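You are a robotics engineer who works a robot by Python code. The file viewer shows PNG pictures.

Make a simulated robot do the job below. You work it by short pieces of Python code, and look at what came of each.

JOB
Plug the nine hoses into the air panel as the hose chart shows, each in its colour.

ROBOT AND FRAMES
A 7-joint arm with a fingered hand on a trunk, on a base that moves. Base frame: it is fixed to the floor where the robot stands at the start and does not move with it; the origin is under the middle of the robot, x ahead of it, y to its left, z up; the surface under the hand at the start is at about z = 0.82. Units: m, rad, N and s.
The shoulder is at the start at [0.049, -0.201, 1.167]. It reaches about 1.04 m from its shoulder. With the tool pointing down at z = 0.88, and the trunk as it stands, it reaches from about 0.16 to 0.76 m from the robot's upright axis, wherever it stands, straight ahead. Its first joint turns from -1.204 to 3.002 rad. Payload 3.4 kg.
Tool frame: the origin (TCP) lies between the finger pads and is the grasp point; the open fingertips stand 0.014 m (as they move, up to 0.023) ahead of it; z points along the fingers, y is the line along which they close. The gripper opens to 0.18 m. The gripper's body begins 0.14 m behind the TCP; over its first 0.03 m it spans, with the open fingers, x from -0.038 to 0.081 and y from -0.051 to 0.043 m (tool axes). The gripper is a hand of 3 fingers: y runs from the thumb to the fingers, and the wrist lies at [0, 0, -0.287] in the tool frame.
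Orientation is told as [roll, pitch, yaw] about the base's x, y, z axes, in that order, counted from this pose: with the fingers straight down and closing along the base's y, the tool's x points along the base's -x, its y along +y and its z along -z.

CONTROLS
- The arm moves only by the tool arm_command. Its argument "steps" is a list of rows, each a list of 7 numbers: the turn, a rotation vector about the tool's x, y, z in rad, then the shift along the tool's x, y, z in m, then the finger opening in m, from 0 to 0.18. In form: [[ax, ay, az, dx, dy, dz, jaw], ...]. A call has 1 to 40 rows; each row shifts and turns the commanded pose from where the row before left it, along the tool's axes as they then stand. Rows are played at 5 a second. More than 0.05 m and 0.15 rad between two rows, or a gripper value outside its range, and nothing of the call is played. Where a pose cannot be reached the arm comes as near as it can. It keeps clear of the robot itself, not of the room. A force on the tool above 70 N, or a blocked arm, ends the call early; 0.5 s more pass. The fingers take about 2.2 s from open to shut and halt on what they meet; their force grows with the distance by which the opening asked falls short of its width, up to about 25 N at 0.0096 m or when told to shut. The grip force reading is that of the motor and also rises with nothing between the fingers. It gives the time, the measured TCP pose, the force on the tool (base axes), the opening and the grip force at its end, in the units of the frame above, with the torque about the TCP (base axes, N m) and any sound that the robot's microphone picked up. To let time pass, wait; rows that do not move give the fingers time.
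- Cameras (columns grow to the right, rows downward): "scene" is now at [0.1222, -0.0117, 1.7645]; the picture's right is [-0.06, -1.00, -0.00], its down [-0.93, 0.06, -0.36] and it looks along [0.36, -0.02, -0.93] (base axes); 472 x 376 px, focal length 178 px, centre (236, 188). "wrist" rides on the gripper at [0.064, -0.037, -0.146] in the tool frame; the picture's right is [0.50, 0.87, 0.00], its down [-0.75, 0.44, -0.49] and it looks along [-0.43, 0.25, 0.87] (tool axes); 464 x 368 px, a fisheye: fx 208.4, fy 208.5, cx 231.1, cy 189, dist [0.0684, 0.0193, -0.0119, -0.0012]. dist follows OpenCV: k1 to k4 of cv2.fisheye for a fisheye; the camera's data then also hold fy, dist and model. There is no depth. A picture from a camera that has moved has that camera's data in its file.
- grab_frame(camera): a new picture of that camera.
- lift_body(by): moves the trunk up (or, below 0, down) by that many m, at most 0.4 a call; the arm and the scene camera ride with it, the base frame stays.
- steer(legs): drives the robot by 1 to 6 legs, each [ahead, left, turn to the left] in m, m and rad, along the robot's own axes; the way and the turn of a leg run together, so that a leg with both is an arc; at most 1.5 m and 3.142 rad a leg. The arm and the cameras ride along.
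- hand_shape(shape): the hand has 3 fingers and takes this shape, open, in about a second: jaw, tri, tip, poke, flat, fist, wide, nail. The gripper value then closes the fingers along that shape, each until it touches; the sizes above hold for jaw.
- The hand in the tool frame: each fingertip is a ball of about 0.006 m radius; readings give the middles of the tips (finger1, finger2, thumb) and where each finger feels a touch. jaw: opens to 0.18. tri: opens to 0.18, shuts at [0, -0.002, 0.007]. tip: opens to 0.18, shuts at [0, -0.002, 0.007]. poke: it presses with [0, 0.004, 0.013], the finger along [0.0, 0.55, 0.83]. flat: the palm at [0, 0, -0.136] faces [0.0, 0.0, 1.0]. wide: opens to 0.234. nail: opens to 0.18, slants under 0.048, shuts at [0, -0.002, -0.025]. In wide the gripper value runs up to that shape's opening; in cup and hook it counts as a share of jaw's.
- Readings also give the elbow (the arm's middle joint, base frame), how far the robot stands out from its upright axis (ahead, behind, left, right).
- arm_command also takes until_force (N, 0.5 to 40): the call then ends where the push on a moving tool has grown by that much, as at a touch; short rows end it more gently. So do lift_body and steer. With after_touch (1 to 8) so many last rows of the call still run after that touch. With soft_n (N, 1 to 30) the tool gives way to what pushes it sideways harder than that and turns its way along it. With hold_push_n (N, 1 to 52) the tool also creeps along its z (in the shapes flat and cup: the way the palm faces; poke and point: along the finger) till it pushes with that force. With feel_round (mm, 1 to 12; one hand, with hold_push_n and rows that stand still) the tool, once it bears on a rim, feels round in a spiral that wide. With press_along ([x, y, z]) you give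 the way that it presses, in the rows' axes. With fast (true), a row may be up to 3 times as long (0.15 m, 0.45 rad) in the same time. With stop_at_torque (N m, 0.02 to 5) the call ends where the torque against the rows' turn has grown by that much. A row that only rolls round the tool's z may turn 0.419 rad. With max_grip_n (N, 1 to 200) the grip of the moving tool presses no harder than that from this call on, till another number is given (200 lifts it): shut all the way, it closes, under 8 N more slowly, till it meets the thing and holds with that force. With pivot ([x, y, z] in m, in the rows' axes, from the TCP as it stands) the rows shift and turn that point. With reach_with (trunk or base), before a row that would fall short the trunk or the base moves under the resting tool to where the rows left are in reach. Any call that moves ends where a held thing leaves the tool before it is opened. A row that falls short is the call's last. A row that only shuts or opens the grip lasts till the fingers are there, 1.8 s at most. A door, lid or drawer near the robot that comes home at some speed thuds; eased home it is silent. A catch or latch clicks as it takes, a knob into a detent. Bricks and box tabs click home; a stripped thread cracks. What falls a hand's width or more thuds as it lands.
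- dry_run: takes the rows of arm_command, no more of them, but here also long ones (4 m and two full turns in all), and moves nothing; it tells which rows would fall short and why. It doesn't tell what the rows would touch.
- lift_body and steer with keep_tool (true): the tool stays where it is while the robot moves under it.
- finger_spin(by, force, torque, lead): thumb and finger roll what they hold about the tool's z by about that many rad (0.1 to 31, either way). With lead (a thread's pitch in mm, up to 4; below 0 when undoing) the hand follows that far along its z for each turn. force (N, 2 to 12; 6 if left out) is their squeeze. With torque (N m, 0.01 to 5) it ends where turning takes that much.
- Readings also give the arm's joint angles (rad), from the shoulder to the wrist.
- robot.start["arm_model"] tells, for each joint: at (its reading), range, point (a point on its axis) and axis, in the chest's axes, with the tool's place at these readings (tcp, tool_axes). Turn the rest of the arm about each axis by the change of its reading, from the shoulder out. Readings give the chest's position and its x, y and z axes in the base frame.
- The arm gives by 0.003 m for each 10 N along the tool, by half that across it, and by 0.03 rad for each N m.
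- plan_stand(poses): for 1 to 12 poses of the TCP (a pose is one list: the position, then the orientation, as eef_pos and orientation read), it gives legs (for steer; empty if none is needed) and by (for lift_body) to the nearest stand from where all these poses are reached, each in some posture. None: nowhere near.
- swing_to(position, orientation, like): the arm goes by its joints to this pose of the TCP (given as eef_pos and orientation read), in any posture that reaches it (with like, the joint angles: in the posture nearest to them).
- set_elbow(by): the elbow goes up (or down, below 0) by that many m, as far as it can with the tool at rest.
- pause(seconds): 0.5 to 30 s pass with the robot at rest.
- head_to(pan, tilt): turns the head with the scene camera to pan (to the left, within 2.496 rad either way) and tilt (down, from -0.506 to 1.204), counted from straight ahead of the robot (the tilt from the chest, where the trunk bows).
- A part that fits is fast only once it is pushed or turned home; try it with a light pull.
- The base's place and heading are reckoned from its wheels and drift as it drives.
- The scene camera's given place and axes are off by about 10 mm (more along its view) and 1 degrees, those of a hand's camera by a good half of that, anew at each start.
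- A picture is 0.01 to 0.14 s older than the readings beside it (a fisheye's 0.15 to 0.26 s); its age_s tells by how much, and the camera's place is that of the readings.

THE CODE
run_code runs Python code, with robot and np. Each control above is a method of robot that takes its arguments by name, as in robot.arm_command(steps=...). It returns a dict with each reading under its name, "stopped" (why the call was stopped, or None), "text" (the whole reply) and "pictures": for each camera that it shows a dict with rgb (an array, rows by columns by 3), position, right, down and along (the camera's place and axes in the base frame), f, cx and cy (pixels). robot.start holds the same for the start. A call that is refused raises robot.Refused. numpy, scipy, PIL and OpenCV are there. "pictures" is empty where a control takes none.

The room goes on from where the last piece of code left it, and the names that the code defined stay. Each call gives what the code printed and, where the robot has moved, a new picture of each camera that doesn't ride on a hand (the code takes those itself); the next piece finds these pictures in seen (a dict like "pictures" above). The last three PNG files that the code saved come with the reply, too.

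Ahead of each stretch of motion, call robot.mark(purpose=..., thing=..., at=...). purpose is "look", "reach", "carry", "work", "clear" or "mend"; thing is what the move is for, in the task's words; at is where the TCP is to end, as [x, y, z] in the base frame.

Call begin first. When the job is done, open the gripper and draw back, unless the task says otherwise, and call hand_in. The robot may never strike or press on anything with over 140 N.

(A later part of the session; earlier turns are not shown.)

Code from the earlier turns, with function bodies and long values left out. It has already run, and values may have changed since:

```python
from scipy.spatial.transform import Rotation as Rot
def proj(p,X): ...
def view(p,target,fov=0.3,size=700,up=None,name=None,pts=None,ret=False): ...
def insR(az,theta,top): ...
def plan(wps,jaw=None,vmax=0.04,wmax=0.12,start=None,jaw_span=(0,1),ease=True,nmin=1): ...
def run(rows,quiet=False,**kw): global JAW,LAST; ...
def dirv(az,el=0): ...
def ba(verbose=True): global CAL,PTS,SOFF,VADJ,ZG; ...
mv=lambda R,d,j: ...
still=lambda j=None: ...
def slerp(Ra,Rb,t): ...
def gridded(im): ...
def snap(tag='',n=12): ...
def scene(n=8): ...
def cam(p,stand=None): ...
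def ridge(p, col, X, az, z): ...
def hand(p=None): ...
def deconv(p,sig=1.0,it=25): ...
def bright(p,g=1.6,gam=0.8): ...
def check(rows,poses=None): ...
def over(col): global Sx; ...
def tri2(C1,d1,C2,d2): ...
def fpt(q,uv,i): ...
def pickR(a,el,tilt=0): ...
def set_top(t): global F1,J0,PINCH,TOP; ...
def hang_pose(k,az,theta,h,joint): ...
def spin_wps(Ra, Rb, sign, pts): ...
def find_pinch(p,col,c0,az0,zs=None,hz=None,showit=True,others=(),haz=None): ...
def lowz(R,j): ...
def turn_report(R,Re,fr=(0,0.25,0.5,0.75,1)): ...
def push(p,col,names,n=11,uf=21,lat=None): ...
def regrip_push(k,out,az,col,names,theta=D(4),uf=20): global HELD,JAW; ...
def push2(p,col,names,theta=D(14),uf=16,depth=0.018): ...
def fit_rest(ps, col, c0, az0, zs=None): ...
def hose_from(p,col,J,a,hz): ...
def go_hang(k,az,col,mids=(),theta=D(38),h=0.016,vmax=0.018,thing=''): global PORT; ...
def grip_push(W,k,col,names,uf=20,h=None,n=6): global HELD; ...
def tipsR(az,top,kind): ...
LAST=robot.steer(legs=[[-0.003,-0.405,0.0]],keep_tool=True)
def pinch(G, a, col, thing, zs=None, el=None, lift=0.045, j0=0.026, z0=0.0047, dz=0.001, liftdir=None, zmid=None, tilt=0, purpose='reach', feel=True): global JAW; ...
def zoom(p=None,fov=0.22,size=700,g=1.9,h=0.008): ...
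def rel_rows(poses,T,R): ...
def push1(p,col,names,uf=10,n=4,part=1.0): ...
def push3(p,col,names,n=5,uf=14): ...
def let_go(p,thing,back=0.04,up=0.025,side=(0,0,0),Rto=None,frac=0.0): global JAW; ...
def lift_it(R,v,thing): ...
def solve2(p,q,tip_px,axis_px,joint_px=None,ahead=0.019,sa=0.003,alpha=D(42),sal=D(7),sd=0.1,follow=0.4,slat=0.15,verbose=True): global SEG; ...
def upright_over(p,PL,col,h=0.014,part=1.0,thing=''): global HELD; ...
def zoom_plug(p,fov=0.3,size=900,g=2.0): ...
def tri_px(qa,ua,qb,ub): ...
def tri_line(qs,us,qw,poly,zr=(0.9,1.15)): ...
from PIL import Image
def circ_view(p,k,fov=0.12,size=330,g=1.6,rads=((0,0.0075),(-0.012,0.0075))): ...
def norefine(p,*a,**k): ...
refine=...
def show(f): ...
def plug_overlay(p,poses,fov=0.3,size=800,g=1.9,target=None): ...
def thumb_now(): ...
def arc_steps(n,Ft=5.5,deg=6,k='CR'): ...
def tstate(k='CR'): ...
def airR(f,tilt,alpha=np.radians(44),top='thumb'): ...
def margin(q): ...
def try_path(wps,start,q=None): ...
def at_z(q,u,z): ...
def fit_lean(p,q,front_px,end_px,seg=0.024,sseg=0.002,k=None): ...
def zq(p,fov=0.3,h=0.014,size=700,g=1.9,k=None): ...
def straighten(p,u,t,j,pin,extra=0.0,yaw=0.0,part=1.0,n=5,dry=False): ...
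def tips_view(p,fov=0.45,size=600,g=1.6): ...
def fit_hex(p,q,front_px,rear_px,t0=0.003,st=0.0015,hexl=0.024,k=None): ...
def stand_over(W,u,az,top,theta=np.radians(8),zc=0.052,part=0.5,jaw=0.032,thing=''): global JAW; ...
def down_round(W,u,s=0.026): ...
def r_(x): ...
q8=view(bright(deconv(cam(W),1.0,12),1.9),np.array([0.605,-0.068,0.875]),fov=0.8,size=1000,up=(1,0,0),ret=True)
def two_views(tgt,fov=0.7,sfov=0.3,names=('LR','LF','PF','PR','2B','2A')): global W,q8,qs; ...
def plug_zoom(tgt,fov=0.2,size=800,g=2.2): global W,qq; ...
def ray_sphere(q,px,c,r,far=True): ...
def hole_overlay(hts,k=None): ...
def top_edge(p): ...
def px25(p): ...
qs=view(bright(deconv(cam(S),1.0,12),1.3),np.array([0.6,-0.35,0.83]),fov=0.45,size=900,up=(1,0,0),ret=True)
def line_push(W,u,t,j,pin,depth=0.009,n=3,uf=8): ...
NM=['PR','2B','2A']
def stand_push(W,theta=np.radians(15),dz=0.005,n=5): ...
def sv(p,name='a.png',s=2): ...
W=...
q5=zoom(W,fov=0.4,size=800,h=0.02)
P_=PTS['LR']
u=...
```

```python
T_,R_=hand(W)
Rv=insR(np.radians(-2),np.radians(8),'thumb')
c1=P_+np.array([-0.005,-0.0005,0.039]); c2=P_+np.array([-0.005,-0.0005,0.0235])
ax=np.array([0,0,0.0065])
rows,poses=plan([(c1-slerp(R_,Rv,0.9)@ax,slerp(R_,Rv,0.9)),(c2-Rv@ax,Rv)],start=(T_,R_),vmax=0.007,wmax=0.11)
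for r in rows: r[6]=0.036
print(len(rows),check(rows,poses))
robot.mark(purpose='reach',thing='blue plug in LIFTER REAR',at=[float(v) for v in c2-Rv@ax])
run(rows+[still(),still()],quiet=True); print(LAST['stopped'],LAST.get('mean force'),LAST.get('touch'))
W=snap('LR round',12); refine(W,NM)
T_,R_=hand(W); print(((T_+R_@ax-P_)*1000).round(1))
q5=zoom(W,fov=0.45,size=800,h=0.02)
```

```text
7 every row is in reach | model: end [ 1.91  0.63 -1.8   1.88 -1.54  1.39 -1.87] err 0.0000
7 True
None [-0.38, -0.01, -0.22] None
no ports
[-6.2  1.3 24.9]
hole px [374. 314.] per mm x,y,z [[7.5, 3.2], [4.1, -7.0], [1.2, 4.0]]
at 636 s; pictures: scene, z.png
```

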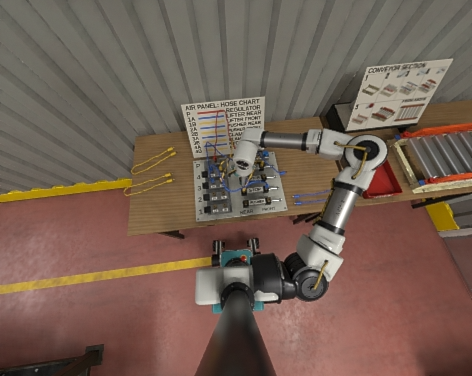

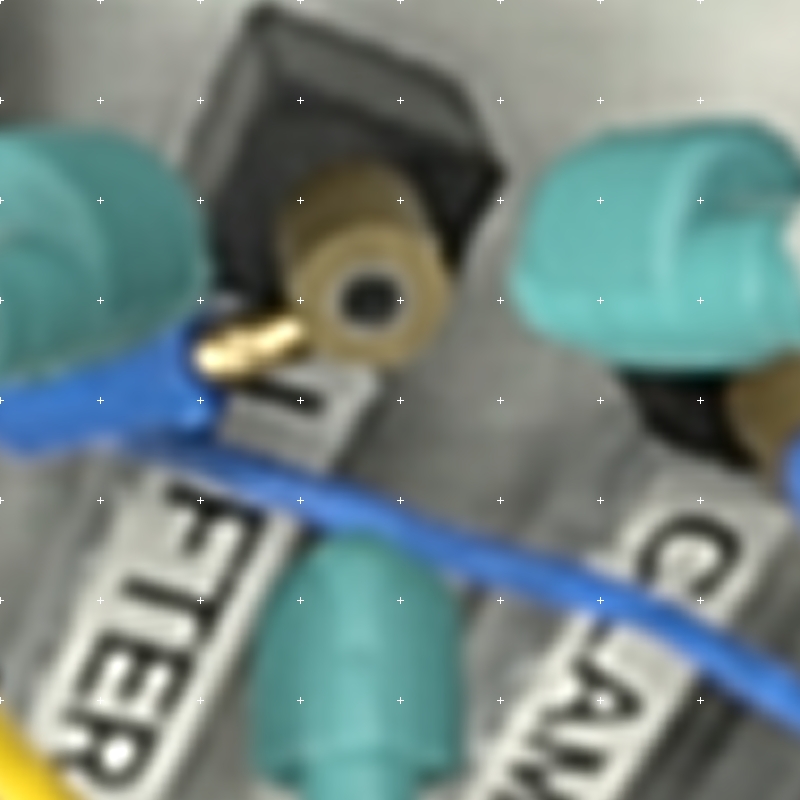

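```python
W=snap('LR out',16)
sv(bright(cam(W),1.2),'a.png')
S=scene(8)
show(two_views)
two_views(P_+np.array([0.0,-0.03,0.0]),fov=1.0,sfov=0.45)
print(LAST['text'])
```

```text
two_views
13: snap 'view' 16 call2 =>W refine W names get_iter n swap L0 swap get_iter for_iter:to L3 =>('n', 'n') USED contains_op pop_jump_if_true:to L2 jump_backward:to L1 n list_append jump_backward:to L1 end_for swap =>n call2
14: view bright deconv cam W call1 1.0 12 call3 1.8 call2 np .array tgt call1 fov 1000 (1, 0, 0) True ('fov', 'size', 'up', 'ret') call6 =>q8
15: Image .fromarray gridded np .asarray q8 'rgb' binary_subscr call1 .astype np .uint8 call1 call1 call1 .save 'z.png' call1
16: scene 16 call1 =>S
17: view bright deconv cam S call1 1.0 12 call3 1.3 call2 np .array tgt call1 sfov 800 (1, 0, 0) True ('fov', 'size', 'up', 'ret') call6 =>qs
18: Image .fromarray gridded np .asarray qs 'rgb' binary_subscr call1 .astype np .uint8 call1 call1 call1 .save 'b.png' call1 return_const:None
None: swap
13: swap =>n reraise
ports ['LR', 'LF', 'PF'] adj [ 1.  -1.1  0.1 -0.3 -0.9  0. ] rms px 0.1
clock: 635.6
eef_pos: [0.5909, -0.019, 0.9131]
orientation: [0.141, 0.003, -1.614]
contact_force: [-0.2, 0.1, 0.6]
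mean force: [-0.38, -0.01, -0.22]
wrist_torque: [0.0, 0.01, 0.0]
gripper_width: 0.0378
grasp_force: 0.1
shape: jaw
fingertips: [[0.0212, 0.0116, 0.0064], [-0.0212, 0.0125, 0.0072], [0.0002, -0.0243, 0.007]]
joint angles: [2.136, 0.548, -2.075, 1.892, -1.391, 1.185, -1.866]
elbow: [0.4512, -0.3384, 1.3187]
joints allow a turn about the tool's z of: [5.061, -1.047]
trunk travel left (down, up): [-0.282, 0.26]
robot x, y, heading: [0.0941, 0.0423, -0.01]
stands out: [0.565, 0.287, 0.261, 0.461]
chest position: [0.1256, 0.0376, 1.1752]
chest axes: [[0.9957, -0.003, -0.0929], [0.0034, 1.0, 0.0033], [0.0929, -0.0036, 0.9957]]
head pan, tilt: [-0.065, 1.201]
at 636 s; pictures: a.png, z.png, b.png
```

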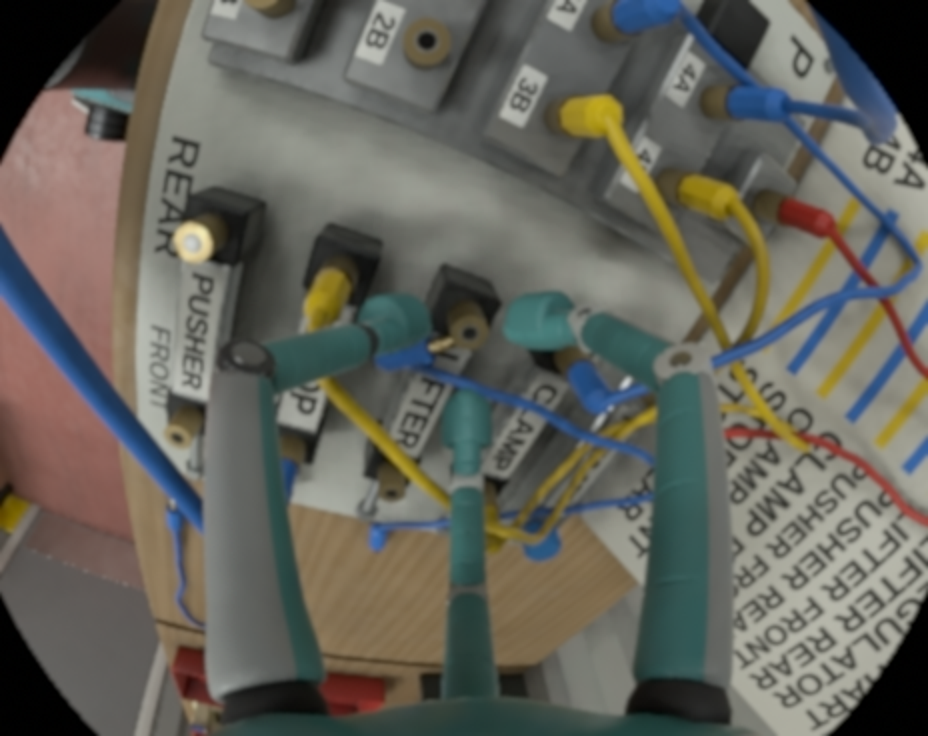

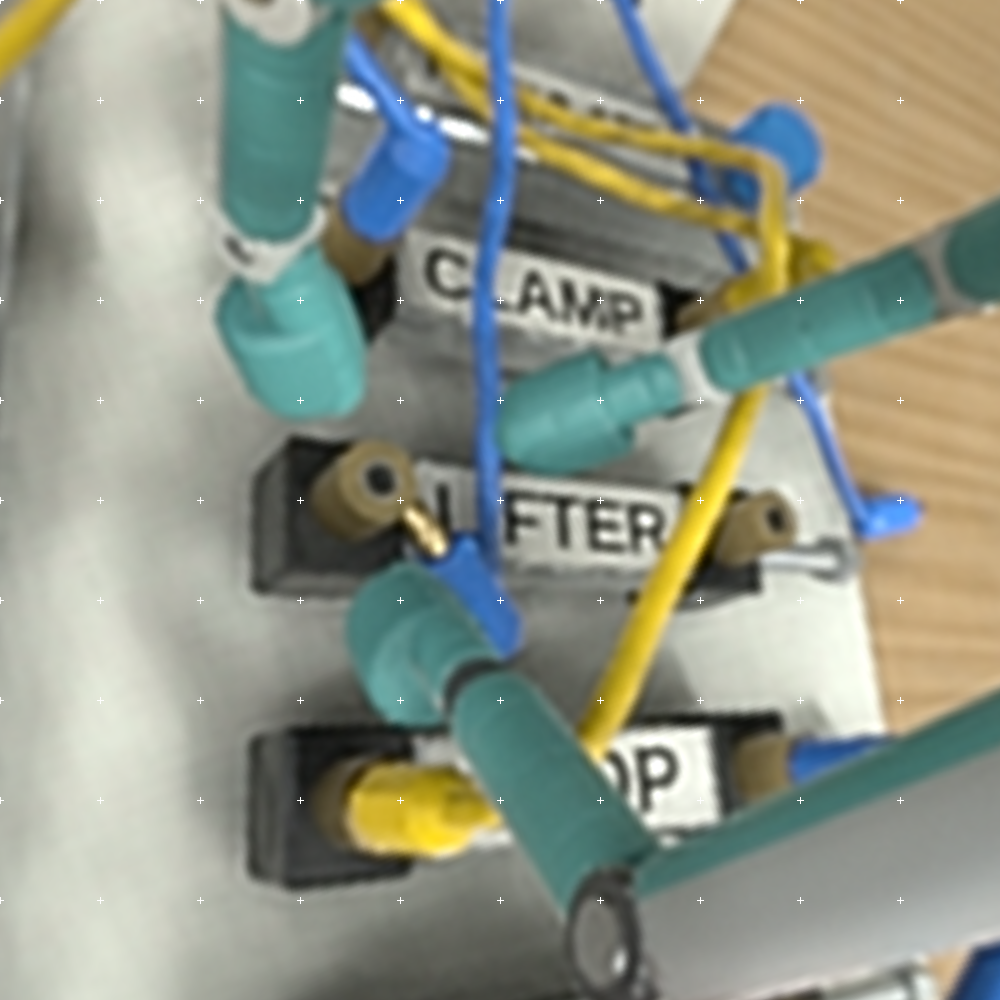

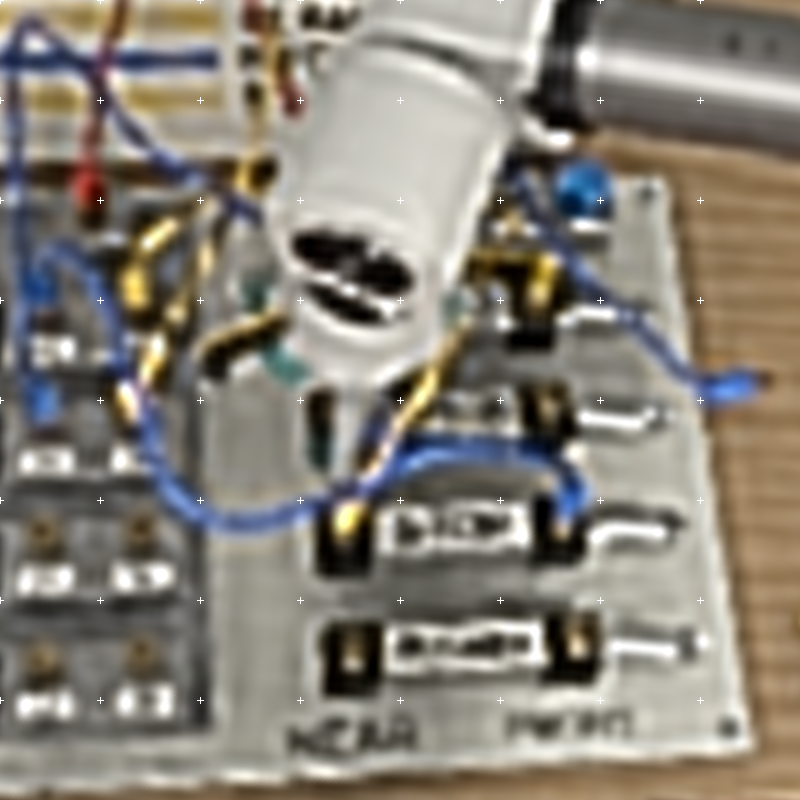

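```python
W0=W; qA=q8
print('cam',(np.array(qA['position'])).round(4))
for nm,px in [('tip',(408,503)),('front',(447,560)),('boot',(507,645))]:
    print(nm,[at_z(qA,np.array(px,float),z).round(4).tolist() for z in (0.865,0.872,0.88)])
for px in [(492,560),(487,480),(485,400),(484,300),(492,230),(502,170),(500,80),(498,5)]:
    print(px,[at_z(qA,np.array(px,float),z).round(4).tolist() for z in (0.868,0.89,0.91,0.94)])
show(tri_line); show(ridge)
```

```text
cam [0.5322 0.0502 1.0609]
tip [[0.5995, -0.0336, 0.865], [0.5971, -0.0306, 0.872], [0.5943, -0.0272, 0.88]]
front [[0.5865, -0.0444, 0.865], [0.5846, -0.041, 0.872], [0.5824, -0.0371, 0.88]]
boot [[0.5671, -0.0612, 0.865], [0.5658, -0.0572, 0.872], [0.5644, -0.0527, 0.88]]
(492, 560) [[0.5872, -0.0553, 0.868], [0.5809, -0.0432, 0.89], [0.5752, -0.0323, 0.91], [0.5667, -0.0159, 0.94]]
(487, 480) [[0.6079, -0.0538, 0.868], [0.5992, -0.0419, 0.89], [0.5914, -0.0311, 0.91], [0.5796, -0.0149, 0.94]]
(485, 400) [[0.6298, -0.0531, 0.868], [0.6186, -0.0413, 0.89], [0.6085, -0.0306, 0.91], [0.5933, -0.0145, 0.94]]
(484, 300) [[0.659, -0.0526, 0.868], [0.6446, -0.0409, 0.89], [0.6314, -0.0302, 0.91], [0.6117, -0.0142, 0.94]]
(492, 230) [[0.6817, -0.055, 0.868], [0.6647, -0.043, 0.89], [0.6492, -0.0321, 0.91], [0.6259, -0.0157, 0.94]]
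(502, 170) [[0.7028, -0.0582, 0.868], [0.6833, -0.0458, 0.89], [0.6656, -0.0346, 0.91], [0.6391, -0.0177, 0.94]]
(500, 80) [[0.7343, -0.0575, 0.868], [0.7113, -0.0452, 0.89], [0.6903, -0.0341, 0.91], [0.6589, -0.0173, 0.94]]
(498, 5) [[0.7623, -0.0568, 0.868], [0.7361, -0.0446, 0.89], [0.7122, -0.0335, 0.91], [0.6764, -0.0169, 0.94]]
tri_line
5: np .array qs 'position' binary_subscr call1 =>C ray ('qs', 'us') call2 =>d np .linspace L0 zr 251 list_append call6 call0 =>('zs', 'C') ('d', 'zs') C 2 binary_subscr - d 2 binary_subscr / None None build_slice None T2 binary_subscr * + =>X
6: np .array poly float call2 =>poly np .vstack range len poly call1 1 - call1 get_iter i swap L0 swap get_iter for_iter:to L2 =>i np .linspace ('poly', 'i') binary_subscr ('poly', 'i') 1 + binary_subscr 25 call3 list_append jump_backward:to L1 end_for swap =>i call1 =>pp
7: np .array X get_iter x swap L0 swap get_iter for_iter:to L4 =>x proj ('qw', 'x') call2 list_append jump_backward:to L3 end_for swap =>x call1 =>uv np .min np .linalg .norm uv None None build_slice None T2 binary_subscr pp None binary_subscr - 2 ('axis',) call2 1 ('axis',) call2 =>('e', 'e') .argmin call0 =>('i', 'X') i binary_subscr .round 3 call1 ('e', 'i') binary_subscr .round 1 call1 T2 return_value
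None: swap
6: swap =>i reraise
None: swap
7: swap =>x reraise
ridge
27: np .cross L0 (0, 0, 1.0) dirv az call1 call2 =>l np .arange -0.007 0.007 0.0002 call3 =>ts np .array ts get_iter t swap L0 swap get_iter for_iter:to L2 =>t onz p proj ('p', 'X') call2 z call3 ('t', 'l') * + list_append jump_backward:to L1 end_for swap =>t call1 =>P proj ('p', 'P') call2 =>u
28: map_coordinates colmap ('p', 'col') call2 0 binary_subscr u None None build_slice 1 T2 binary_subscr u None None build_slice 0 T2 binary_subscr L2 1 ('order',) call3 =>m np .clip m 0.4 m .max call0 * - 0 None call3 =>('w', 'P') w None None build_slice None T2 binary_subscr * .sum 0 call1 w .sum call0 1e-09 + / return_value
None: swap
27: swap =>t reraise
at 636 s; pictures: none, as the robot has not moved
```

```python
qsA=qs
polyY=[(540,800),(590,750),(620,680),(650,610),(700,505),(745,410),(765,330),(772,250),(770,175)]
for us in [(362,495),(380,465),(400,432),(420,395),(440,362),(460,335)]:
    print(us,tri_line(qsA,np.array(us,float),qA,polyY,zr=(0.88,1.1)))
```

```text
(362, 495) (array([ 0.525, -0.025,  0.924]), np.float64(60.5))
(380, 465) (array([ 0.537, -0.033,  0.937]), np.float64(1.4))
(400, 432) (array([ 0.555, -0.043,  0.939]), np.float64(1.6))
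(420, 395) (array([ 0.575, -0.053,  0.942]), np.float64(1.4))
(440, 362) (array([ 0.594, -0.064,  0.943]), np.float64(0.9))
(460, 335) (array([ 0.611, -0.075,  0.941]), np.float64(1.4))
at 636 s; pictures: none, as the robot has not moved
```

```python
AXP=np.array([0,0,0.0065])
def perpR(haz, side=+1, roll=0.0, pitch=0.0):
    """tool for a crosswise pinch; haz = direction from the plug along the hose; side +1: f1 alone on the left, -1: f2 alone on the right
    roll>0 leans the hand to the hose's left, pitch>0 leans it toward the plug"""
    Rz=insR(haz+side*np.radians(30),0.0,'thumb')
    d=dirv(haz); l=np.cross([0,0,1.0],d)
    return Rot.from_rotvec(-d*roll).as_matrix()@Rot.from_rotvec(-l*pitch).as_matrix()@Rz
Rg=perpR(0.0,+1,np.radians(15),np.radians(5))
print(Rg.round(2))
Gc=np.array([0.624,-0.047,0.878])
pre=Gc-Rg[:,2]*0.036-Rg@AXP
T_,R_=hand(W)
mid=(T_+pre)/2+[0,0,0.007]
rows,poses=plan([(mid,slerp(R_,Rg,0.5)),(pre,Rg)],start=(T_,R_),vmax=0.012,wmax=0.12,jaw=0.03)
print(len(rows),check(rows,poses),[round(r[6],3) for r in rows])
robot.mark(purpose='mend',thing='blue hose that tipped out of LIFTER REAR',at=[float(v) for v in pre])
run(rows+[still(0.03),still(0.03)],quiet=True); print(LAST['stopped'],LAST.get('mean force'),LAST.get('touch'),LAST['joint angles'])
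two_views(Gc,fov=1.0,sfov=0.45)
qB=q8
```

```text
[[-0.5   0.86  0.09]
 [ 0.83  0.5  -0.26]
 [-0.27 -0.06 -0.96]]
8 every row is in reach | model: end [ 1.96  0.44 -1.88  1.67 -1.5   1.58 -2.49] err 0.0000
8 True [0.035, 0.034, 0.034, 0.033, 0.032, 0.032, 0.031, 0.03]
None [-0.14, -0.04, 0.24] None [2.093, 0.37, -2.082, 1.681, -1.377, 1.415, -2.503]
ports ['LR', 'PF'] adj [-0.2  1.4  1.1  0.5 -0.1 -6. ] rms px 0.4
at 638 s; pictures: scene, z.png, b.png
```

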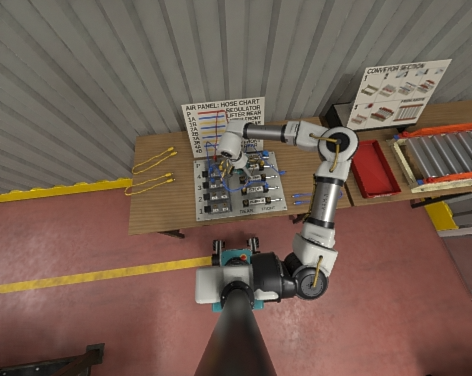

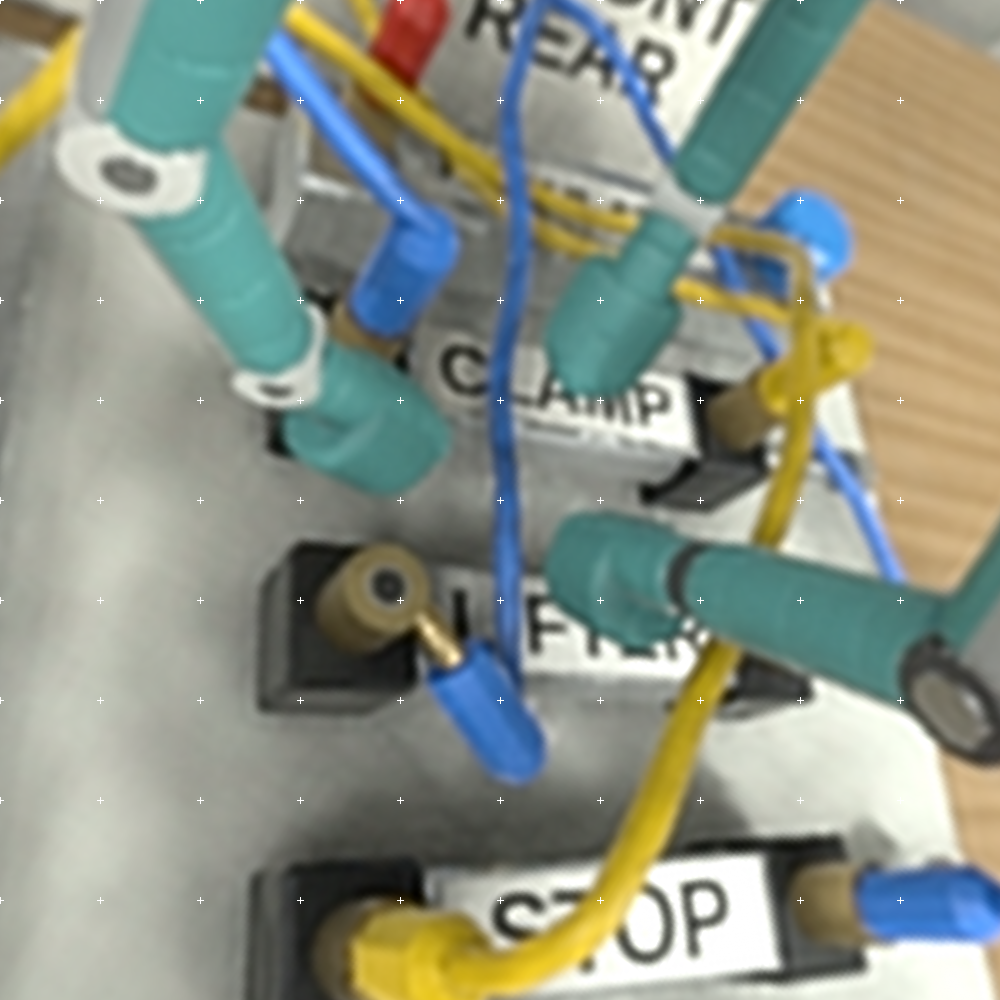

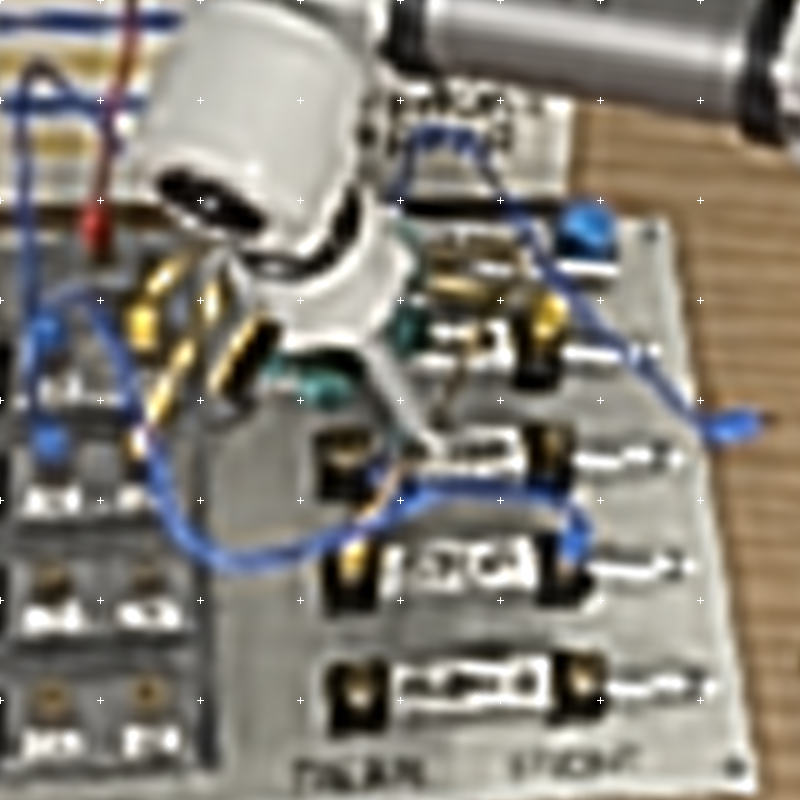

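```python
show(norefine)
WB=W; norefine(WB); refine(WB,['LR','2B'])
qB=view(bright(deconv(cam(WB),1.0,12),1.8),Gc,fov=1.0,size=1000,up=(1,0,0),ret=True)
print(np.round(qB['position'],4),proj(qB,PTS['LR']).round(1),proj(qA,PTS['LR']).round(1))
def hose_px(q,rows_,x0,col='blue',half=30):
    im=np.asarray(q['rgb'],float); m=im[...,2]-0.5*(im[...,0]+im[...,1]) if col=='blue' else 0.5*(im[...,0]+im[...,1])-im[...,2]
    out=[]
    for y in rows_:
        xs=np.arange(int(x0-half),int(x0+half)); v=m[y-2:y+3,xs].mean(0); v=v-np.percentile(v,15); w=np.clip(v-0.4*v.max(),0,None)
        x0=(xs*w).sum()/w.sum(); out.append((x0,y,v.clip(0).sum()/v.max()))
    return np.array(out)
pA=hose_px(qA,range(520,10,-20),490,half=22); pB=hose_px(qB,range(630,20,-30),510,half=22)
print(pA.round(1).tolist()); print(pB.round(1).tolist())
for u in pB: print(u[:2].round(),tri_line(qB,u[:2],qA,pA[:,:2],zr=(0.84,1.0)))
Image.fromarray(gridded(np.asarray(qB['rgb']).astype(np.uint8))).save('z.png')
```

```text
norefine
3: p .pop 'adj' None call2 return_const:None
ports ['LR'] adj [ 0.1  0.5 -0.1  0.4 -0.1  0.2] rms px 0.03
[0.5372 0.0379 1.0495] [387.6 585. ] [380.7 479.6]
[[488.9, 520.0, 20.2], [490.1, 500.0, 21.3], [488.7, 480.0, 21.1], [489.0, 460.0, 22.9], [485.8, 440.0, 17.6], [487.8, 420.0, 21.9], [489.1, 400.0, 22.1], [488.6, 380.0, 21.6], [486.9, 360.0, 21.3], [485.5, 340.0, 21.9], [484.3, 320.0, 20.6], [483.7, 300.0, 20.4], [484.0, 280.0, 19.1], [487.6, 260.0, 19.9], [492.4, 240.0, 22.4], [496.0, 220.0, 22.9], [499.1, 200.0, 22.7], [502.7, 180.0, 21.5], [505.2, 160.0, 20.5], [504.3, 140.0, 21.4], [505.3, 120.0, 20.7], [503.6, 100.0, 22.0], [502.1, 80.0, 20.5], [500.2, 60.0, 19.0], [498.4, 40.0, 20.4], [497.6, 20.0, 20.0]]
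[[508.2, 630.0, 22.2], [508.1, 600.0, 22.4], [507.2, 570.0, 23.7], [506.2, 540.0, 22.7], [506.5, 510.0, 21.6], [505.3, 480.0, 19.5], [502.3, 450.0, 19.9], [500.7, 420.0, 20.7], [496.8, 390.0, 21.0], [499.2, 360.0, 20.3], [504.5, 330.0, 20.8], [511.5, 300.0, 21.4], [515.9, 270.0, 21.3], [518.0, 240.0, 20.4], [517.9, 210.0, 21.3], [513.6, 180.0, 20.0], [509.4, 150.0, 19.6], [506.8, 120.0, 19.3], [508.0, 90.0, 19.0], [517.3, 60.0, 19.6], [523.9, 30.0, 20.0]]
[508. 630.] (array([ 0.594, -0.049,  0.878]), np.float64(2.2))
[508. 600.] (array([ 0.599, -0.047,  0.882]), np.float64(0.0))
[507. 570.] (array([ 0.606, -0.047,  0.881]), np.float64(0.1))
[506. 540.] (array([ 0.622, -0.057,  0.862]), np.float64(0.0))
[506. 510.] (array([ 0.622, -0.048,  0.878]), np.float64(0.1))
[505. 480.] (array([ 0.624, -0.043,  0.889]), np.float64(0.4))
[502. 450.] (array([ 0.629, -0.041,  0.891]), np.float64(0.3))
[501. 420.] (array([ 0.639, -0.043,  0.887]), np.float64(0.2))
[497. 390.] (array([ 0.636, -0.034,  0.903]), np.float64(0.1))
[499. 360.] (array([ 0.645, -0.036,  0.901]), np.float64(0.2))
[504. 330.] (array([ 0.648, -0.033,  0.908]), np.float64(0.1))
[511. 300.] (array([ 0.663, -0.039,  0.9  ]), np.float64(0.0))
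[516. 270.] (array([ 0.668, -0.038,  0.904]), np.float64(0.0))
[518. 240.] (array([ 0.675, -0.038,  0.905]), np.float64(0.1))
[518. 210.] (array([ 0.682, -0.037,  0.907]), np.float64(0.1))
[514. 180.] (array([ 0.679, -0.031,  0.917]), np.float64(0.0))
[509. 150.] (array([ 0.68 , -0.026,  0.924]), np.float64(0.2))
[507. 120.] (array([ 0.687, -0.026,  0.924]), np.float64(0.2))
[508.  90.] (array([ 0.659, -0.011,  0.954]), np.float64(10.7))
[517.  60.] (array([0.629, 0.002, 0.981]), np.float64(32.8))
[524.  30.] (array([0.61 , 0.01 , 0.999]), np.float64(51.3))
at 638 s; pictures: z.png
```

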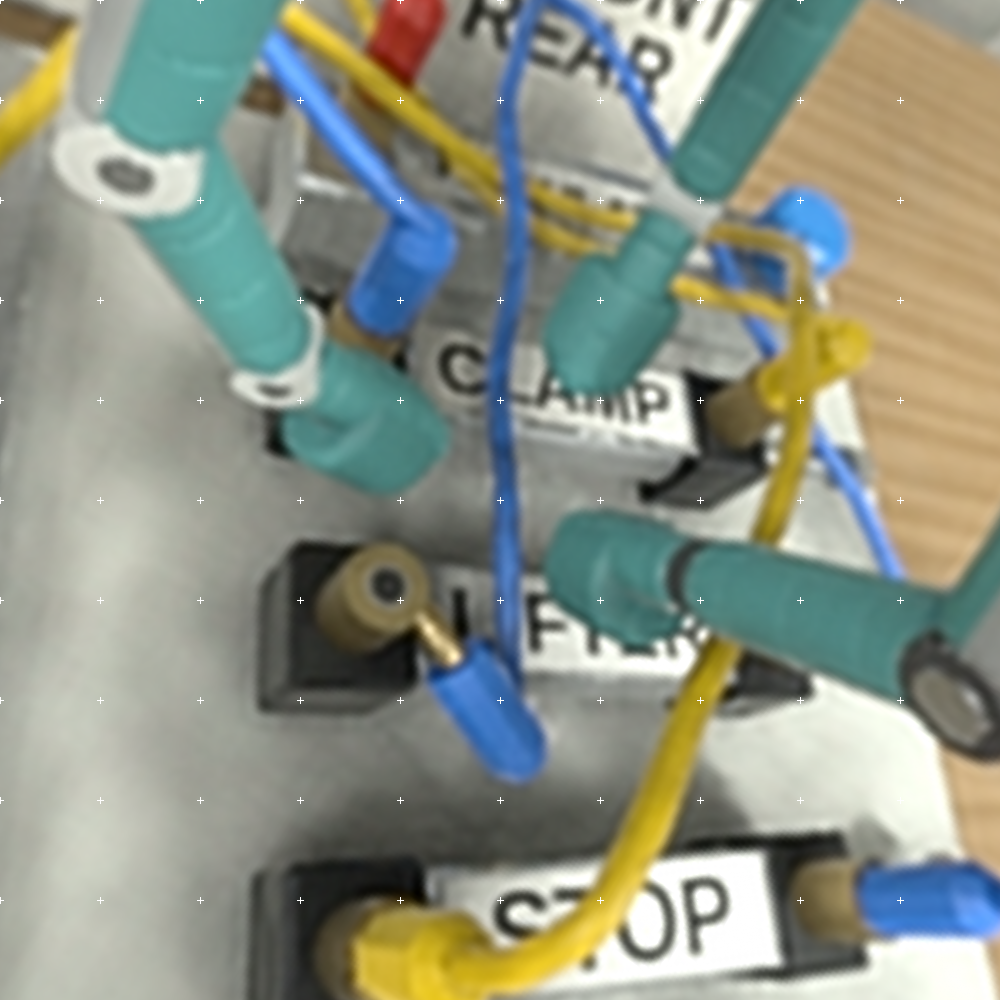

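```python
Rg=perpR(np.radians(5),+1,np.radians(24),np.radians(8))
Gc=np.array([0.622,-0.0465,0.881])
pre=Gc-Rg[:,2]*0.022-Rg@AXP
T_,R_=hand(WB)
rows,poses=plan([(pre,Rg)],start=(T_,R_),vmax=0.008,wmax=0.08,jaw=0.028)
print(len(rows),check(rows,poses))
run(rows+[still(0.028),still(0.028)],quiet=True); print(LAST['stopped'],LAST.get('mean force'),LAST.get('touch'),LAST['joint angles'])
W=snap('LR pre',16); refine(W,['LR','2B','LF'])
qC=view(bright(deconv(cam(W),1.0,12),1.8),Gc,fov=1.0,size=1000,up=(1,0,0),ret=True)
print(np.round(qC['position'],4),proj(qC,PTS['LR']).round(1))
Image.fromarray(gridded(np.asarray(qC['rgb']).astype(np.uint8))).save('z.png')
```

```text
5 every row is in reach | model: end [ 1.99  0.32 -1.99  1.7  -1.56  1.58 -2.47] err 0.0000
5 True
None [-0.22, 0.06, 0.15] None [2.101, 0.253, -2.121, 1.7, -1.456, 1.464, -2.466]
ports ['LR'] adj [-0.1 -0.1  0.  -0.1  0.  -0.1] rms px 0.01
[0.5199 0.0491 1.0222] [385.5 565.7]
at 639 s; pictures: scene, z.png
```

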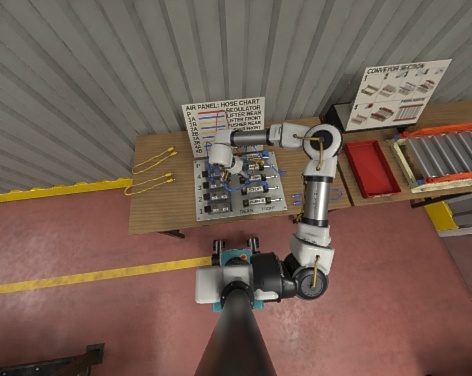

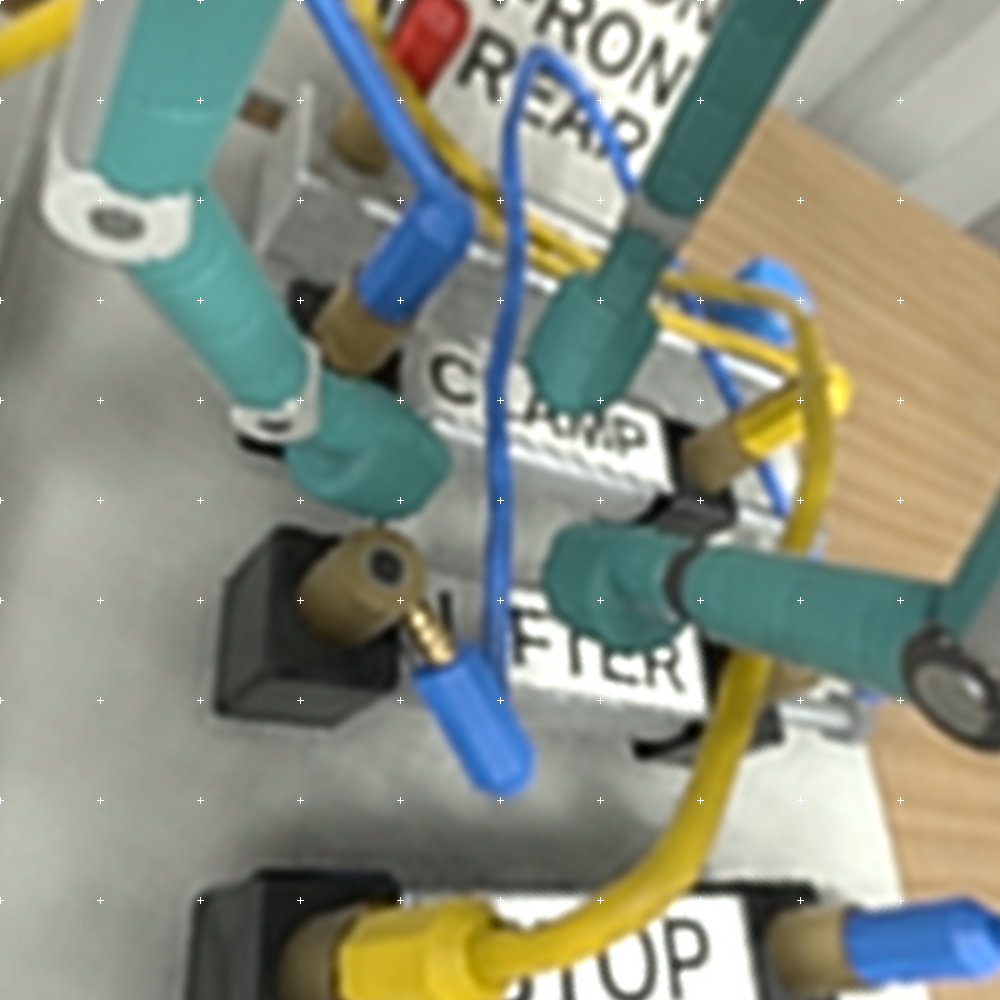

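```python
pC=hose_px(qC,range(640,120,-30),496,half=24)
for u in pC: print(u.round(),tri_line(qC,u[:2],qA,pA[:,:2],zr=(0.84,1.0)),tri_line(qC,u[:2],qB,pB[:,:2],zr=(0.84,1.0)))
print(tri_px(qA,np.array([507,640.]),qC,np.array([503,770.])))
```

```text
[498. 640.  20.] (array([ 0.599, -0.059,  0.862]), np.float64(5.2)) (array([ 0.596, -0.056,  0.867]), np.float64(5.2))
[498. 610.  25.] (array([ 0.603, -0.055,  0.868]), np.float64(0.3)) (array([ 0.601, -0.052,  0.872]), np.float64(0.2))
[498. 580.  24.] (array([ 0.608, -0.052,  0.872]), np.float64(0.1)) (array([ 0.607, -0.051,  0.874]), np.float64(0.3))
[499. 550.  23.] (array([ 0.613, -0.049,  0.876]), np.float64(0.1)) (array([ 0.613, -0.05 ,  0.876]), np.float64(0.1))
[501. 520.  22.] (array([ 0.618, -0.047,  0.88 ]), np.float64(0.2)) (array([ 0.619, -0.048,  0.878]), np.float64(0.1))
[501. 490.  22.] (array([ 0.627, -0.049,  0.877]), np.float64(0.3)) (array([ 0.626, -0.048,  0.88 ]), np.float64(0.2))
[499. 460.  21.] (array([ 0.635, -0.049,  0.877]), np.float64(0.2)) (array([ 0.633, -0.047,  0.88 ]), np.float64(0.4))
[497. 430.  19.] (array([ 0.643, -0.048,  0.878]), np.float64(0.3)) (array([ 0.641, -0.047,  0.88 ]), np.float64(0.2))
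[495. 400.  19.] (array([ 0.651, -0.047,  0.878]), np.float64(0.3)) (array([ 0.648, -0.045,  0.882]), np.float64(0.4))
[497. 370.  19.] (array([ 0.661, -0.048,  0.878]), np.float64(0.1)) (array([ 0.654, -0.043,  0.884]), np.float64(0.3))
[503. 340.  20.] (array([ 0.671, -0.05 ,  0.878]), np.float64(0.2)) (array([ 0.66 , -0.043,  0.888]), np.float64(0.2))
[510. 310.  20.] (array([ 0.68, -0.05,  0.88]), np.float64(0.2)) (array([ 0.672, -0.045,  0.887]), np.float64(0.4))
[515. 280.  20.] (array([ 0.69 , -0.052,  0.88 ]), np.float64(0.1)) (array([ 0.682, -0.047,  0.887]), np.float64(0.4))
[515. 250.  23.] (array([ 0.702, -0.052,  0.88 ]), np.float64(0.1)) (array([ 0.697, -0.049,  0.884]), np.float64(0.3))
[514. 220.  20.] (array([ 0.715, -0.053,  0.878]), np.float64(0.3)) (array([ 0.707, -0.048,  0.885]), np.float64(0.4))
[513. 190.  22.] (array([ 0.723, -0.051,  0.881]), np.float64(0.3)) (array([ 0.712, -0.045,  0.889]), np.float64(0.3))
[510. 160.  18.] (array([ 0.732, -0.049,  0.883]), np.float64(0.2)) (array([ 0.721, -0.043,  0.891]), np.float64(0.4))
[510. 130.  18.] (array([ 0.723, -0.039,  0.896]), np.float64(6.2)) (array([ 0.73 , -0.042,  0.892]), np.float64(0.2))
(array([ 0.57025636, -0.06362065,  0.85866101]), np.float64(0.002662753122260705))
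at 639 s; pictures: none, as the robot has not moved
```

```python
Gc=np.array([0.624,-0.0485,0.877])
T_,R_=hand(W)
d=Gc-(T_+R_@AXP); print((d*1000).round(1))
robot.mark(purpose='mend',thing='blue hose that tipped out of LIFTER REAR',at=[float(v) for v in T_+d])
rows=[mv(R_,d*0.3,0.026),mv(R_,d*0.35,0.023),mv(R_,d*0.25,0.02),mv(R_,d*0.1,0.017),still(0.010),still(0.003),still(0.003)]
run(rows,quiet=True); print(LAST['stopped'],LAST.get('mean force'),LAST['gripper_width'],LAST['grasp_force'],LAST['fingertips'],LAST.get('touch'))
W=snap('LR pinched',12); refine(W,['LR'])
qC=view(bright(deconv(cam(W),1.0,12),1.8),Gc,fov=0.8,size=800,up=(1,0,0),ret=True)
Image.fromarray(gridded(np.asarray(qC['rgb']).astype(np.uint8))).save('z.png')
```

```text
[  5.8  -9.7 -24. ]
stopped in row 6: the held thing left the tool; the commanded pose is now the measured one [0.21, 0.14, 0.49] 0.0 0.0 [[0.0053, 0.0028, 0.007], [-0.0041, 0.0018, 0.0074], [0.0003, -0.0078, 0.0071]] None
ports ['LR'] adj [-0.4 -0.7  0.1 -0.4  0.2 -0.3] rms px 0.04
at 643 s; pictures: scene, z.png
```

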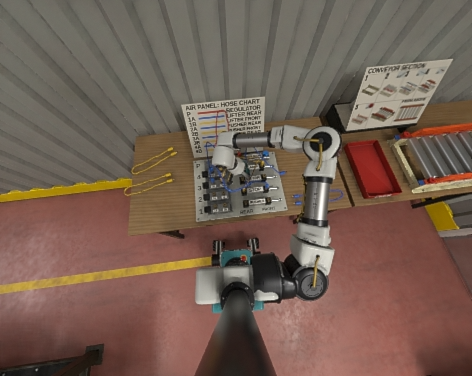

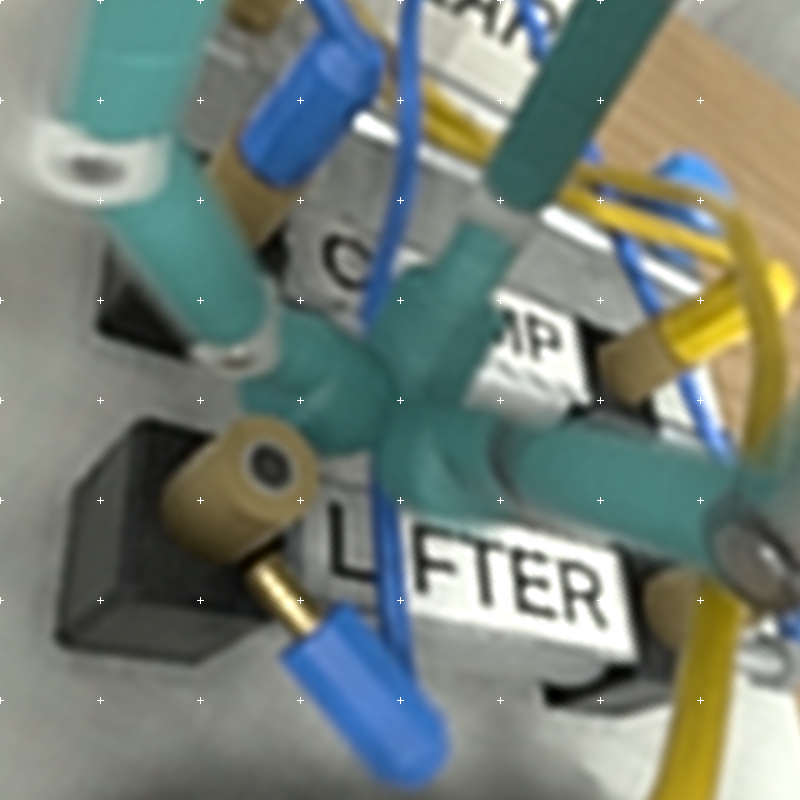

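```python
T_,R_=hand(W)
print((T_+R_@AXP).round(4))
run([mv(R_,[0.001,0,0.001],0.016),mv(R_,[0.001,0,0],0.021),still(0.021),still(0.021)],quiet=True); print(LAST['stopped'],LAST['gripper_width'])
W=snap('LR reopen',16); refine(W,['LR'])
qD=view(bright(deconv(cam(W),1.0,12),1.8),Gc,fov=1.0,size=1000,up=(1,0,0),ret=True)
Image.fromarray(gridded(np.asarray(qD['rgb']).astype(np.uint8))).save('z.png')
for X in [(0.608,-0.0515,0.873),(0.622,-0.048,0.878),(0.635,-0.048,0.8785),(0.66,-0.046,0.883)]: print(proj(qD,np.array(X)).round())
```

```text
[ 0.624  -0.0478  0.8779]
None 0.021
ports ['LR'] adj [-0.5 -0.9  0.1 -0.4  0.2 -0.4] rms px 0.04
[501. 584.]
[501. 506.]
[502. 450.]
[507. 341.]
at 646 s; pictures: scene, z.png
```

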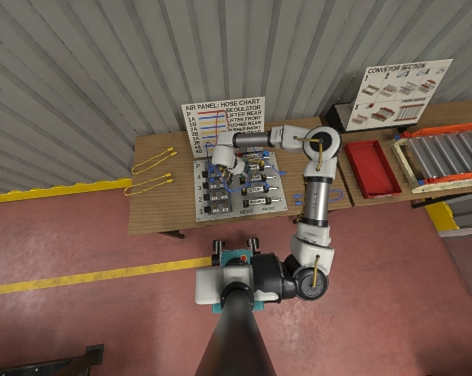

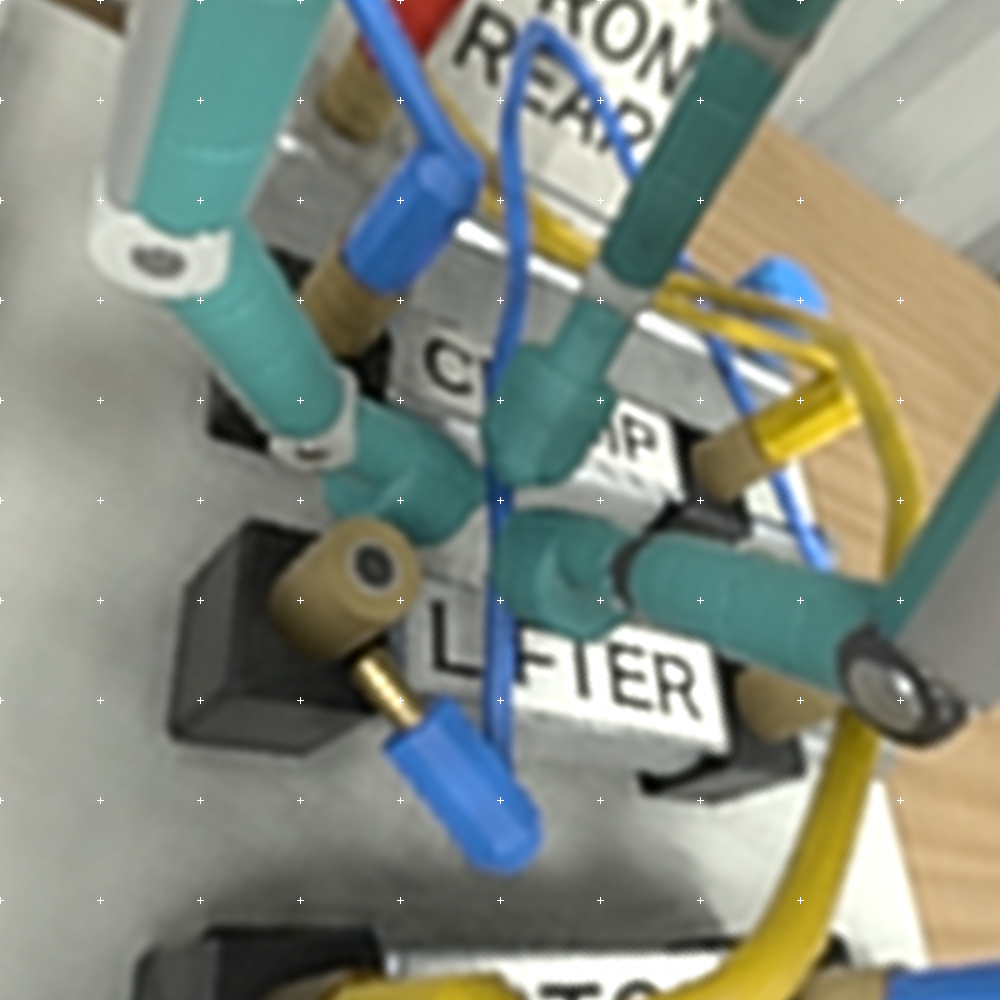

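```python
T_,R_=hand(W)
G2=np.array([0.6275,-0.0485,0.8785])   # hose centre
d=G2-(T_+R_@np.array([0,0,0.001])); print((d*1000).round(1))
rows=[mv(R_,d*[0.5,0,0],0.031),mv(R_,d*[0.5,0.5,0.5],0.031),mv(R_,d*[0,0.5,0.5],0.031),still(0.031)]
run(rows,quiet=True); print(LAST['stopped'],LAST['contact_force'],LAST.get('touch'))
W=snap('LR deep',8); refine(W,['LR'])
qD=view(bright(deconv(cam(W),1.0,12),1.8),Gc,fov=0.8,size=800,up=(1,0,0),ret=True)
Image.fromarray(gridded(np.asarray(qD['rgb']).astype(np.uint8))).save('z.png')
T_,R_=hand(W); print(R_.T@(G2-T_))
```

```text
[ 3.2 -2.9 -5.1]
None [-1.5, -0.6, 1.1] None
ports ['LR'] adj [-0.5 -0.2 -0.1 -0.1  0.3 -0.2] rms px 0.03
[-0.00024714 -0.00058499  0.00166714]
at 647 s; pictures: scene, z.png
```

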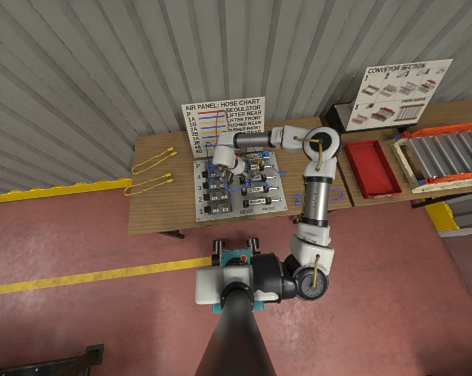

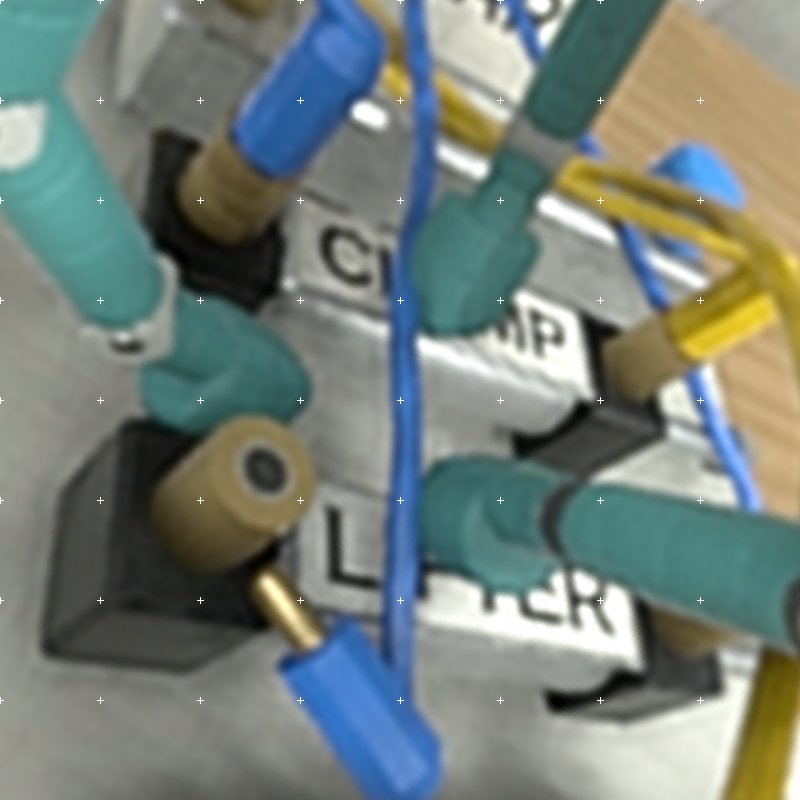

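```python
run([still(0.018),still(0.008),still(0.003),still(0.003)],quiet=True); print(LAST['stopped'],LAST.get('mean force'),LAST['gripper_width'],LAST['grasp_force'],LAST['fingertips'],LAST.get('touch'))
W=snap('LR pinched',12); refine(W,['LR'])
qD=view(bright(deconv(cam(W),1.0,12),1.8),Gc,fov=0.8,size=800,up=(1,0,0),ret=True)
Image.fromarray(gridded(np.asarray(qD['rgb']).astype(np.uint8))).save('z.png')
```

```text
None [-0.09, 0.06, 0.27] 0.0 25.0 [[0.0074, 0.0066, 0.0077], [-0.0037, 0.0017, 0.0077], [-0.0003, -0.0052, 0.0067]] None
ports ['LR'] adj [-0.6 -0.6 -0.1 -0.3  0.3 -0.3] rms px 0.04
at 650 s; pictures: scene, z.png
```

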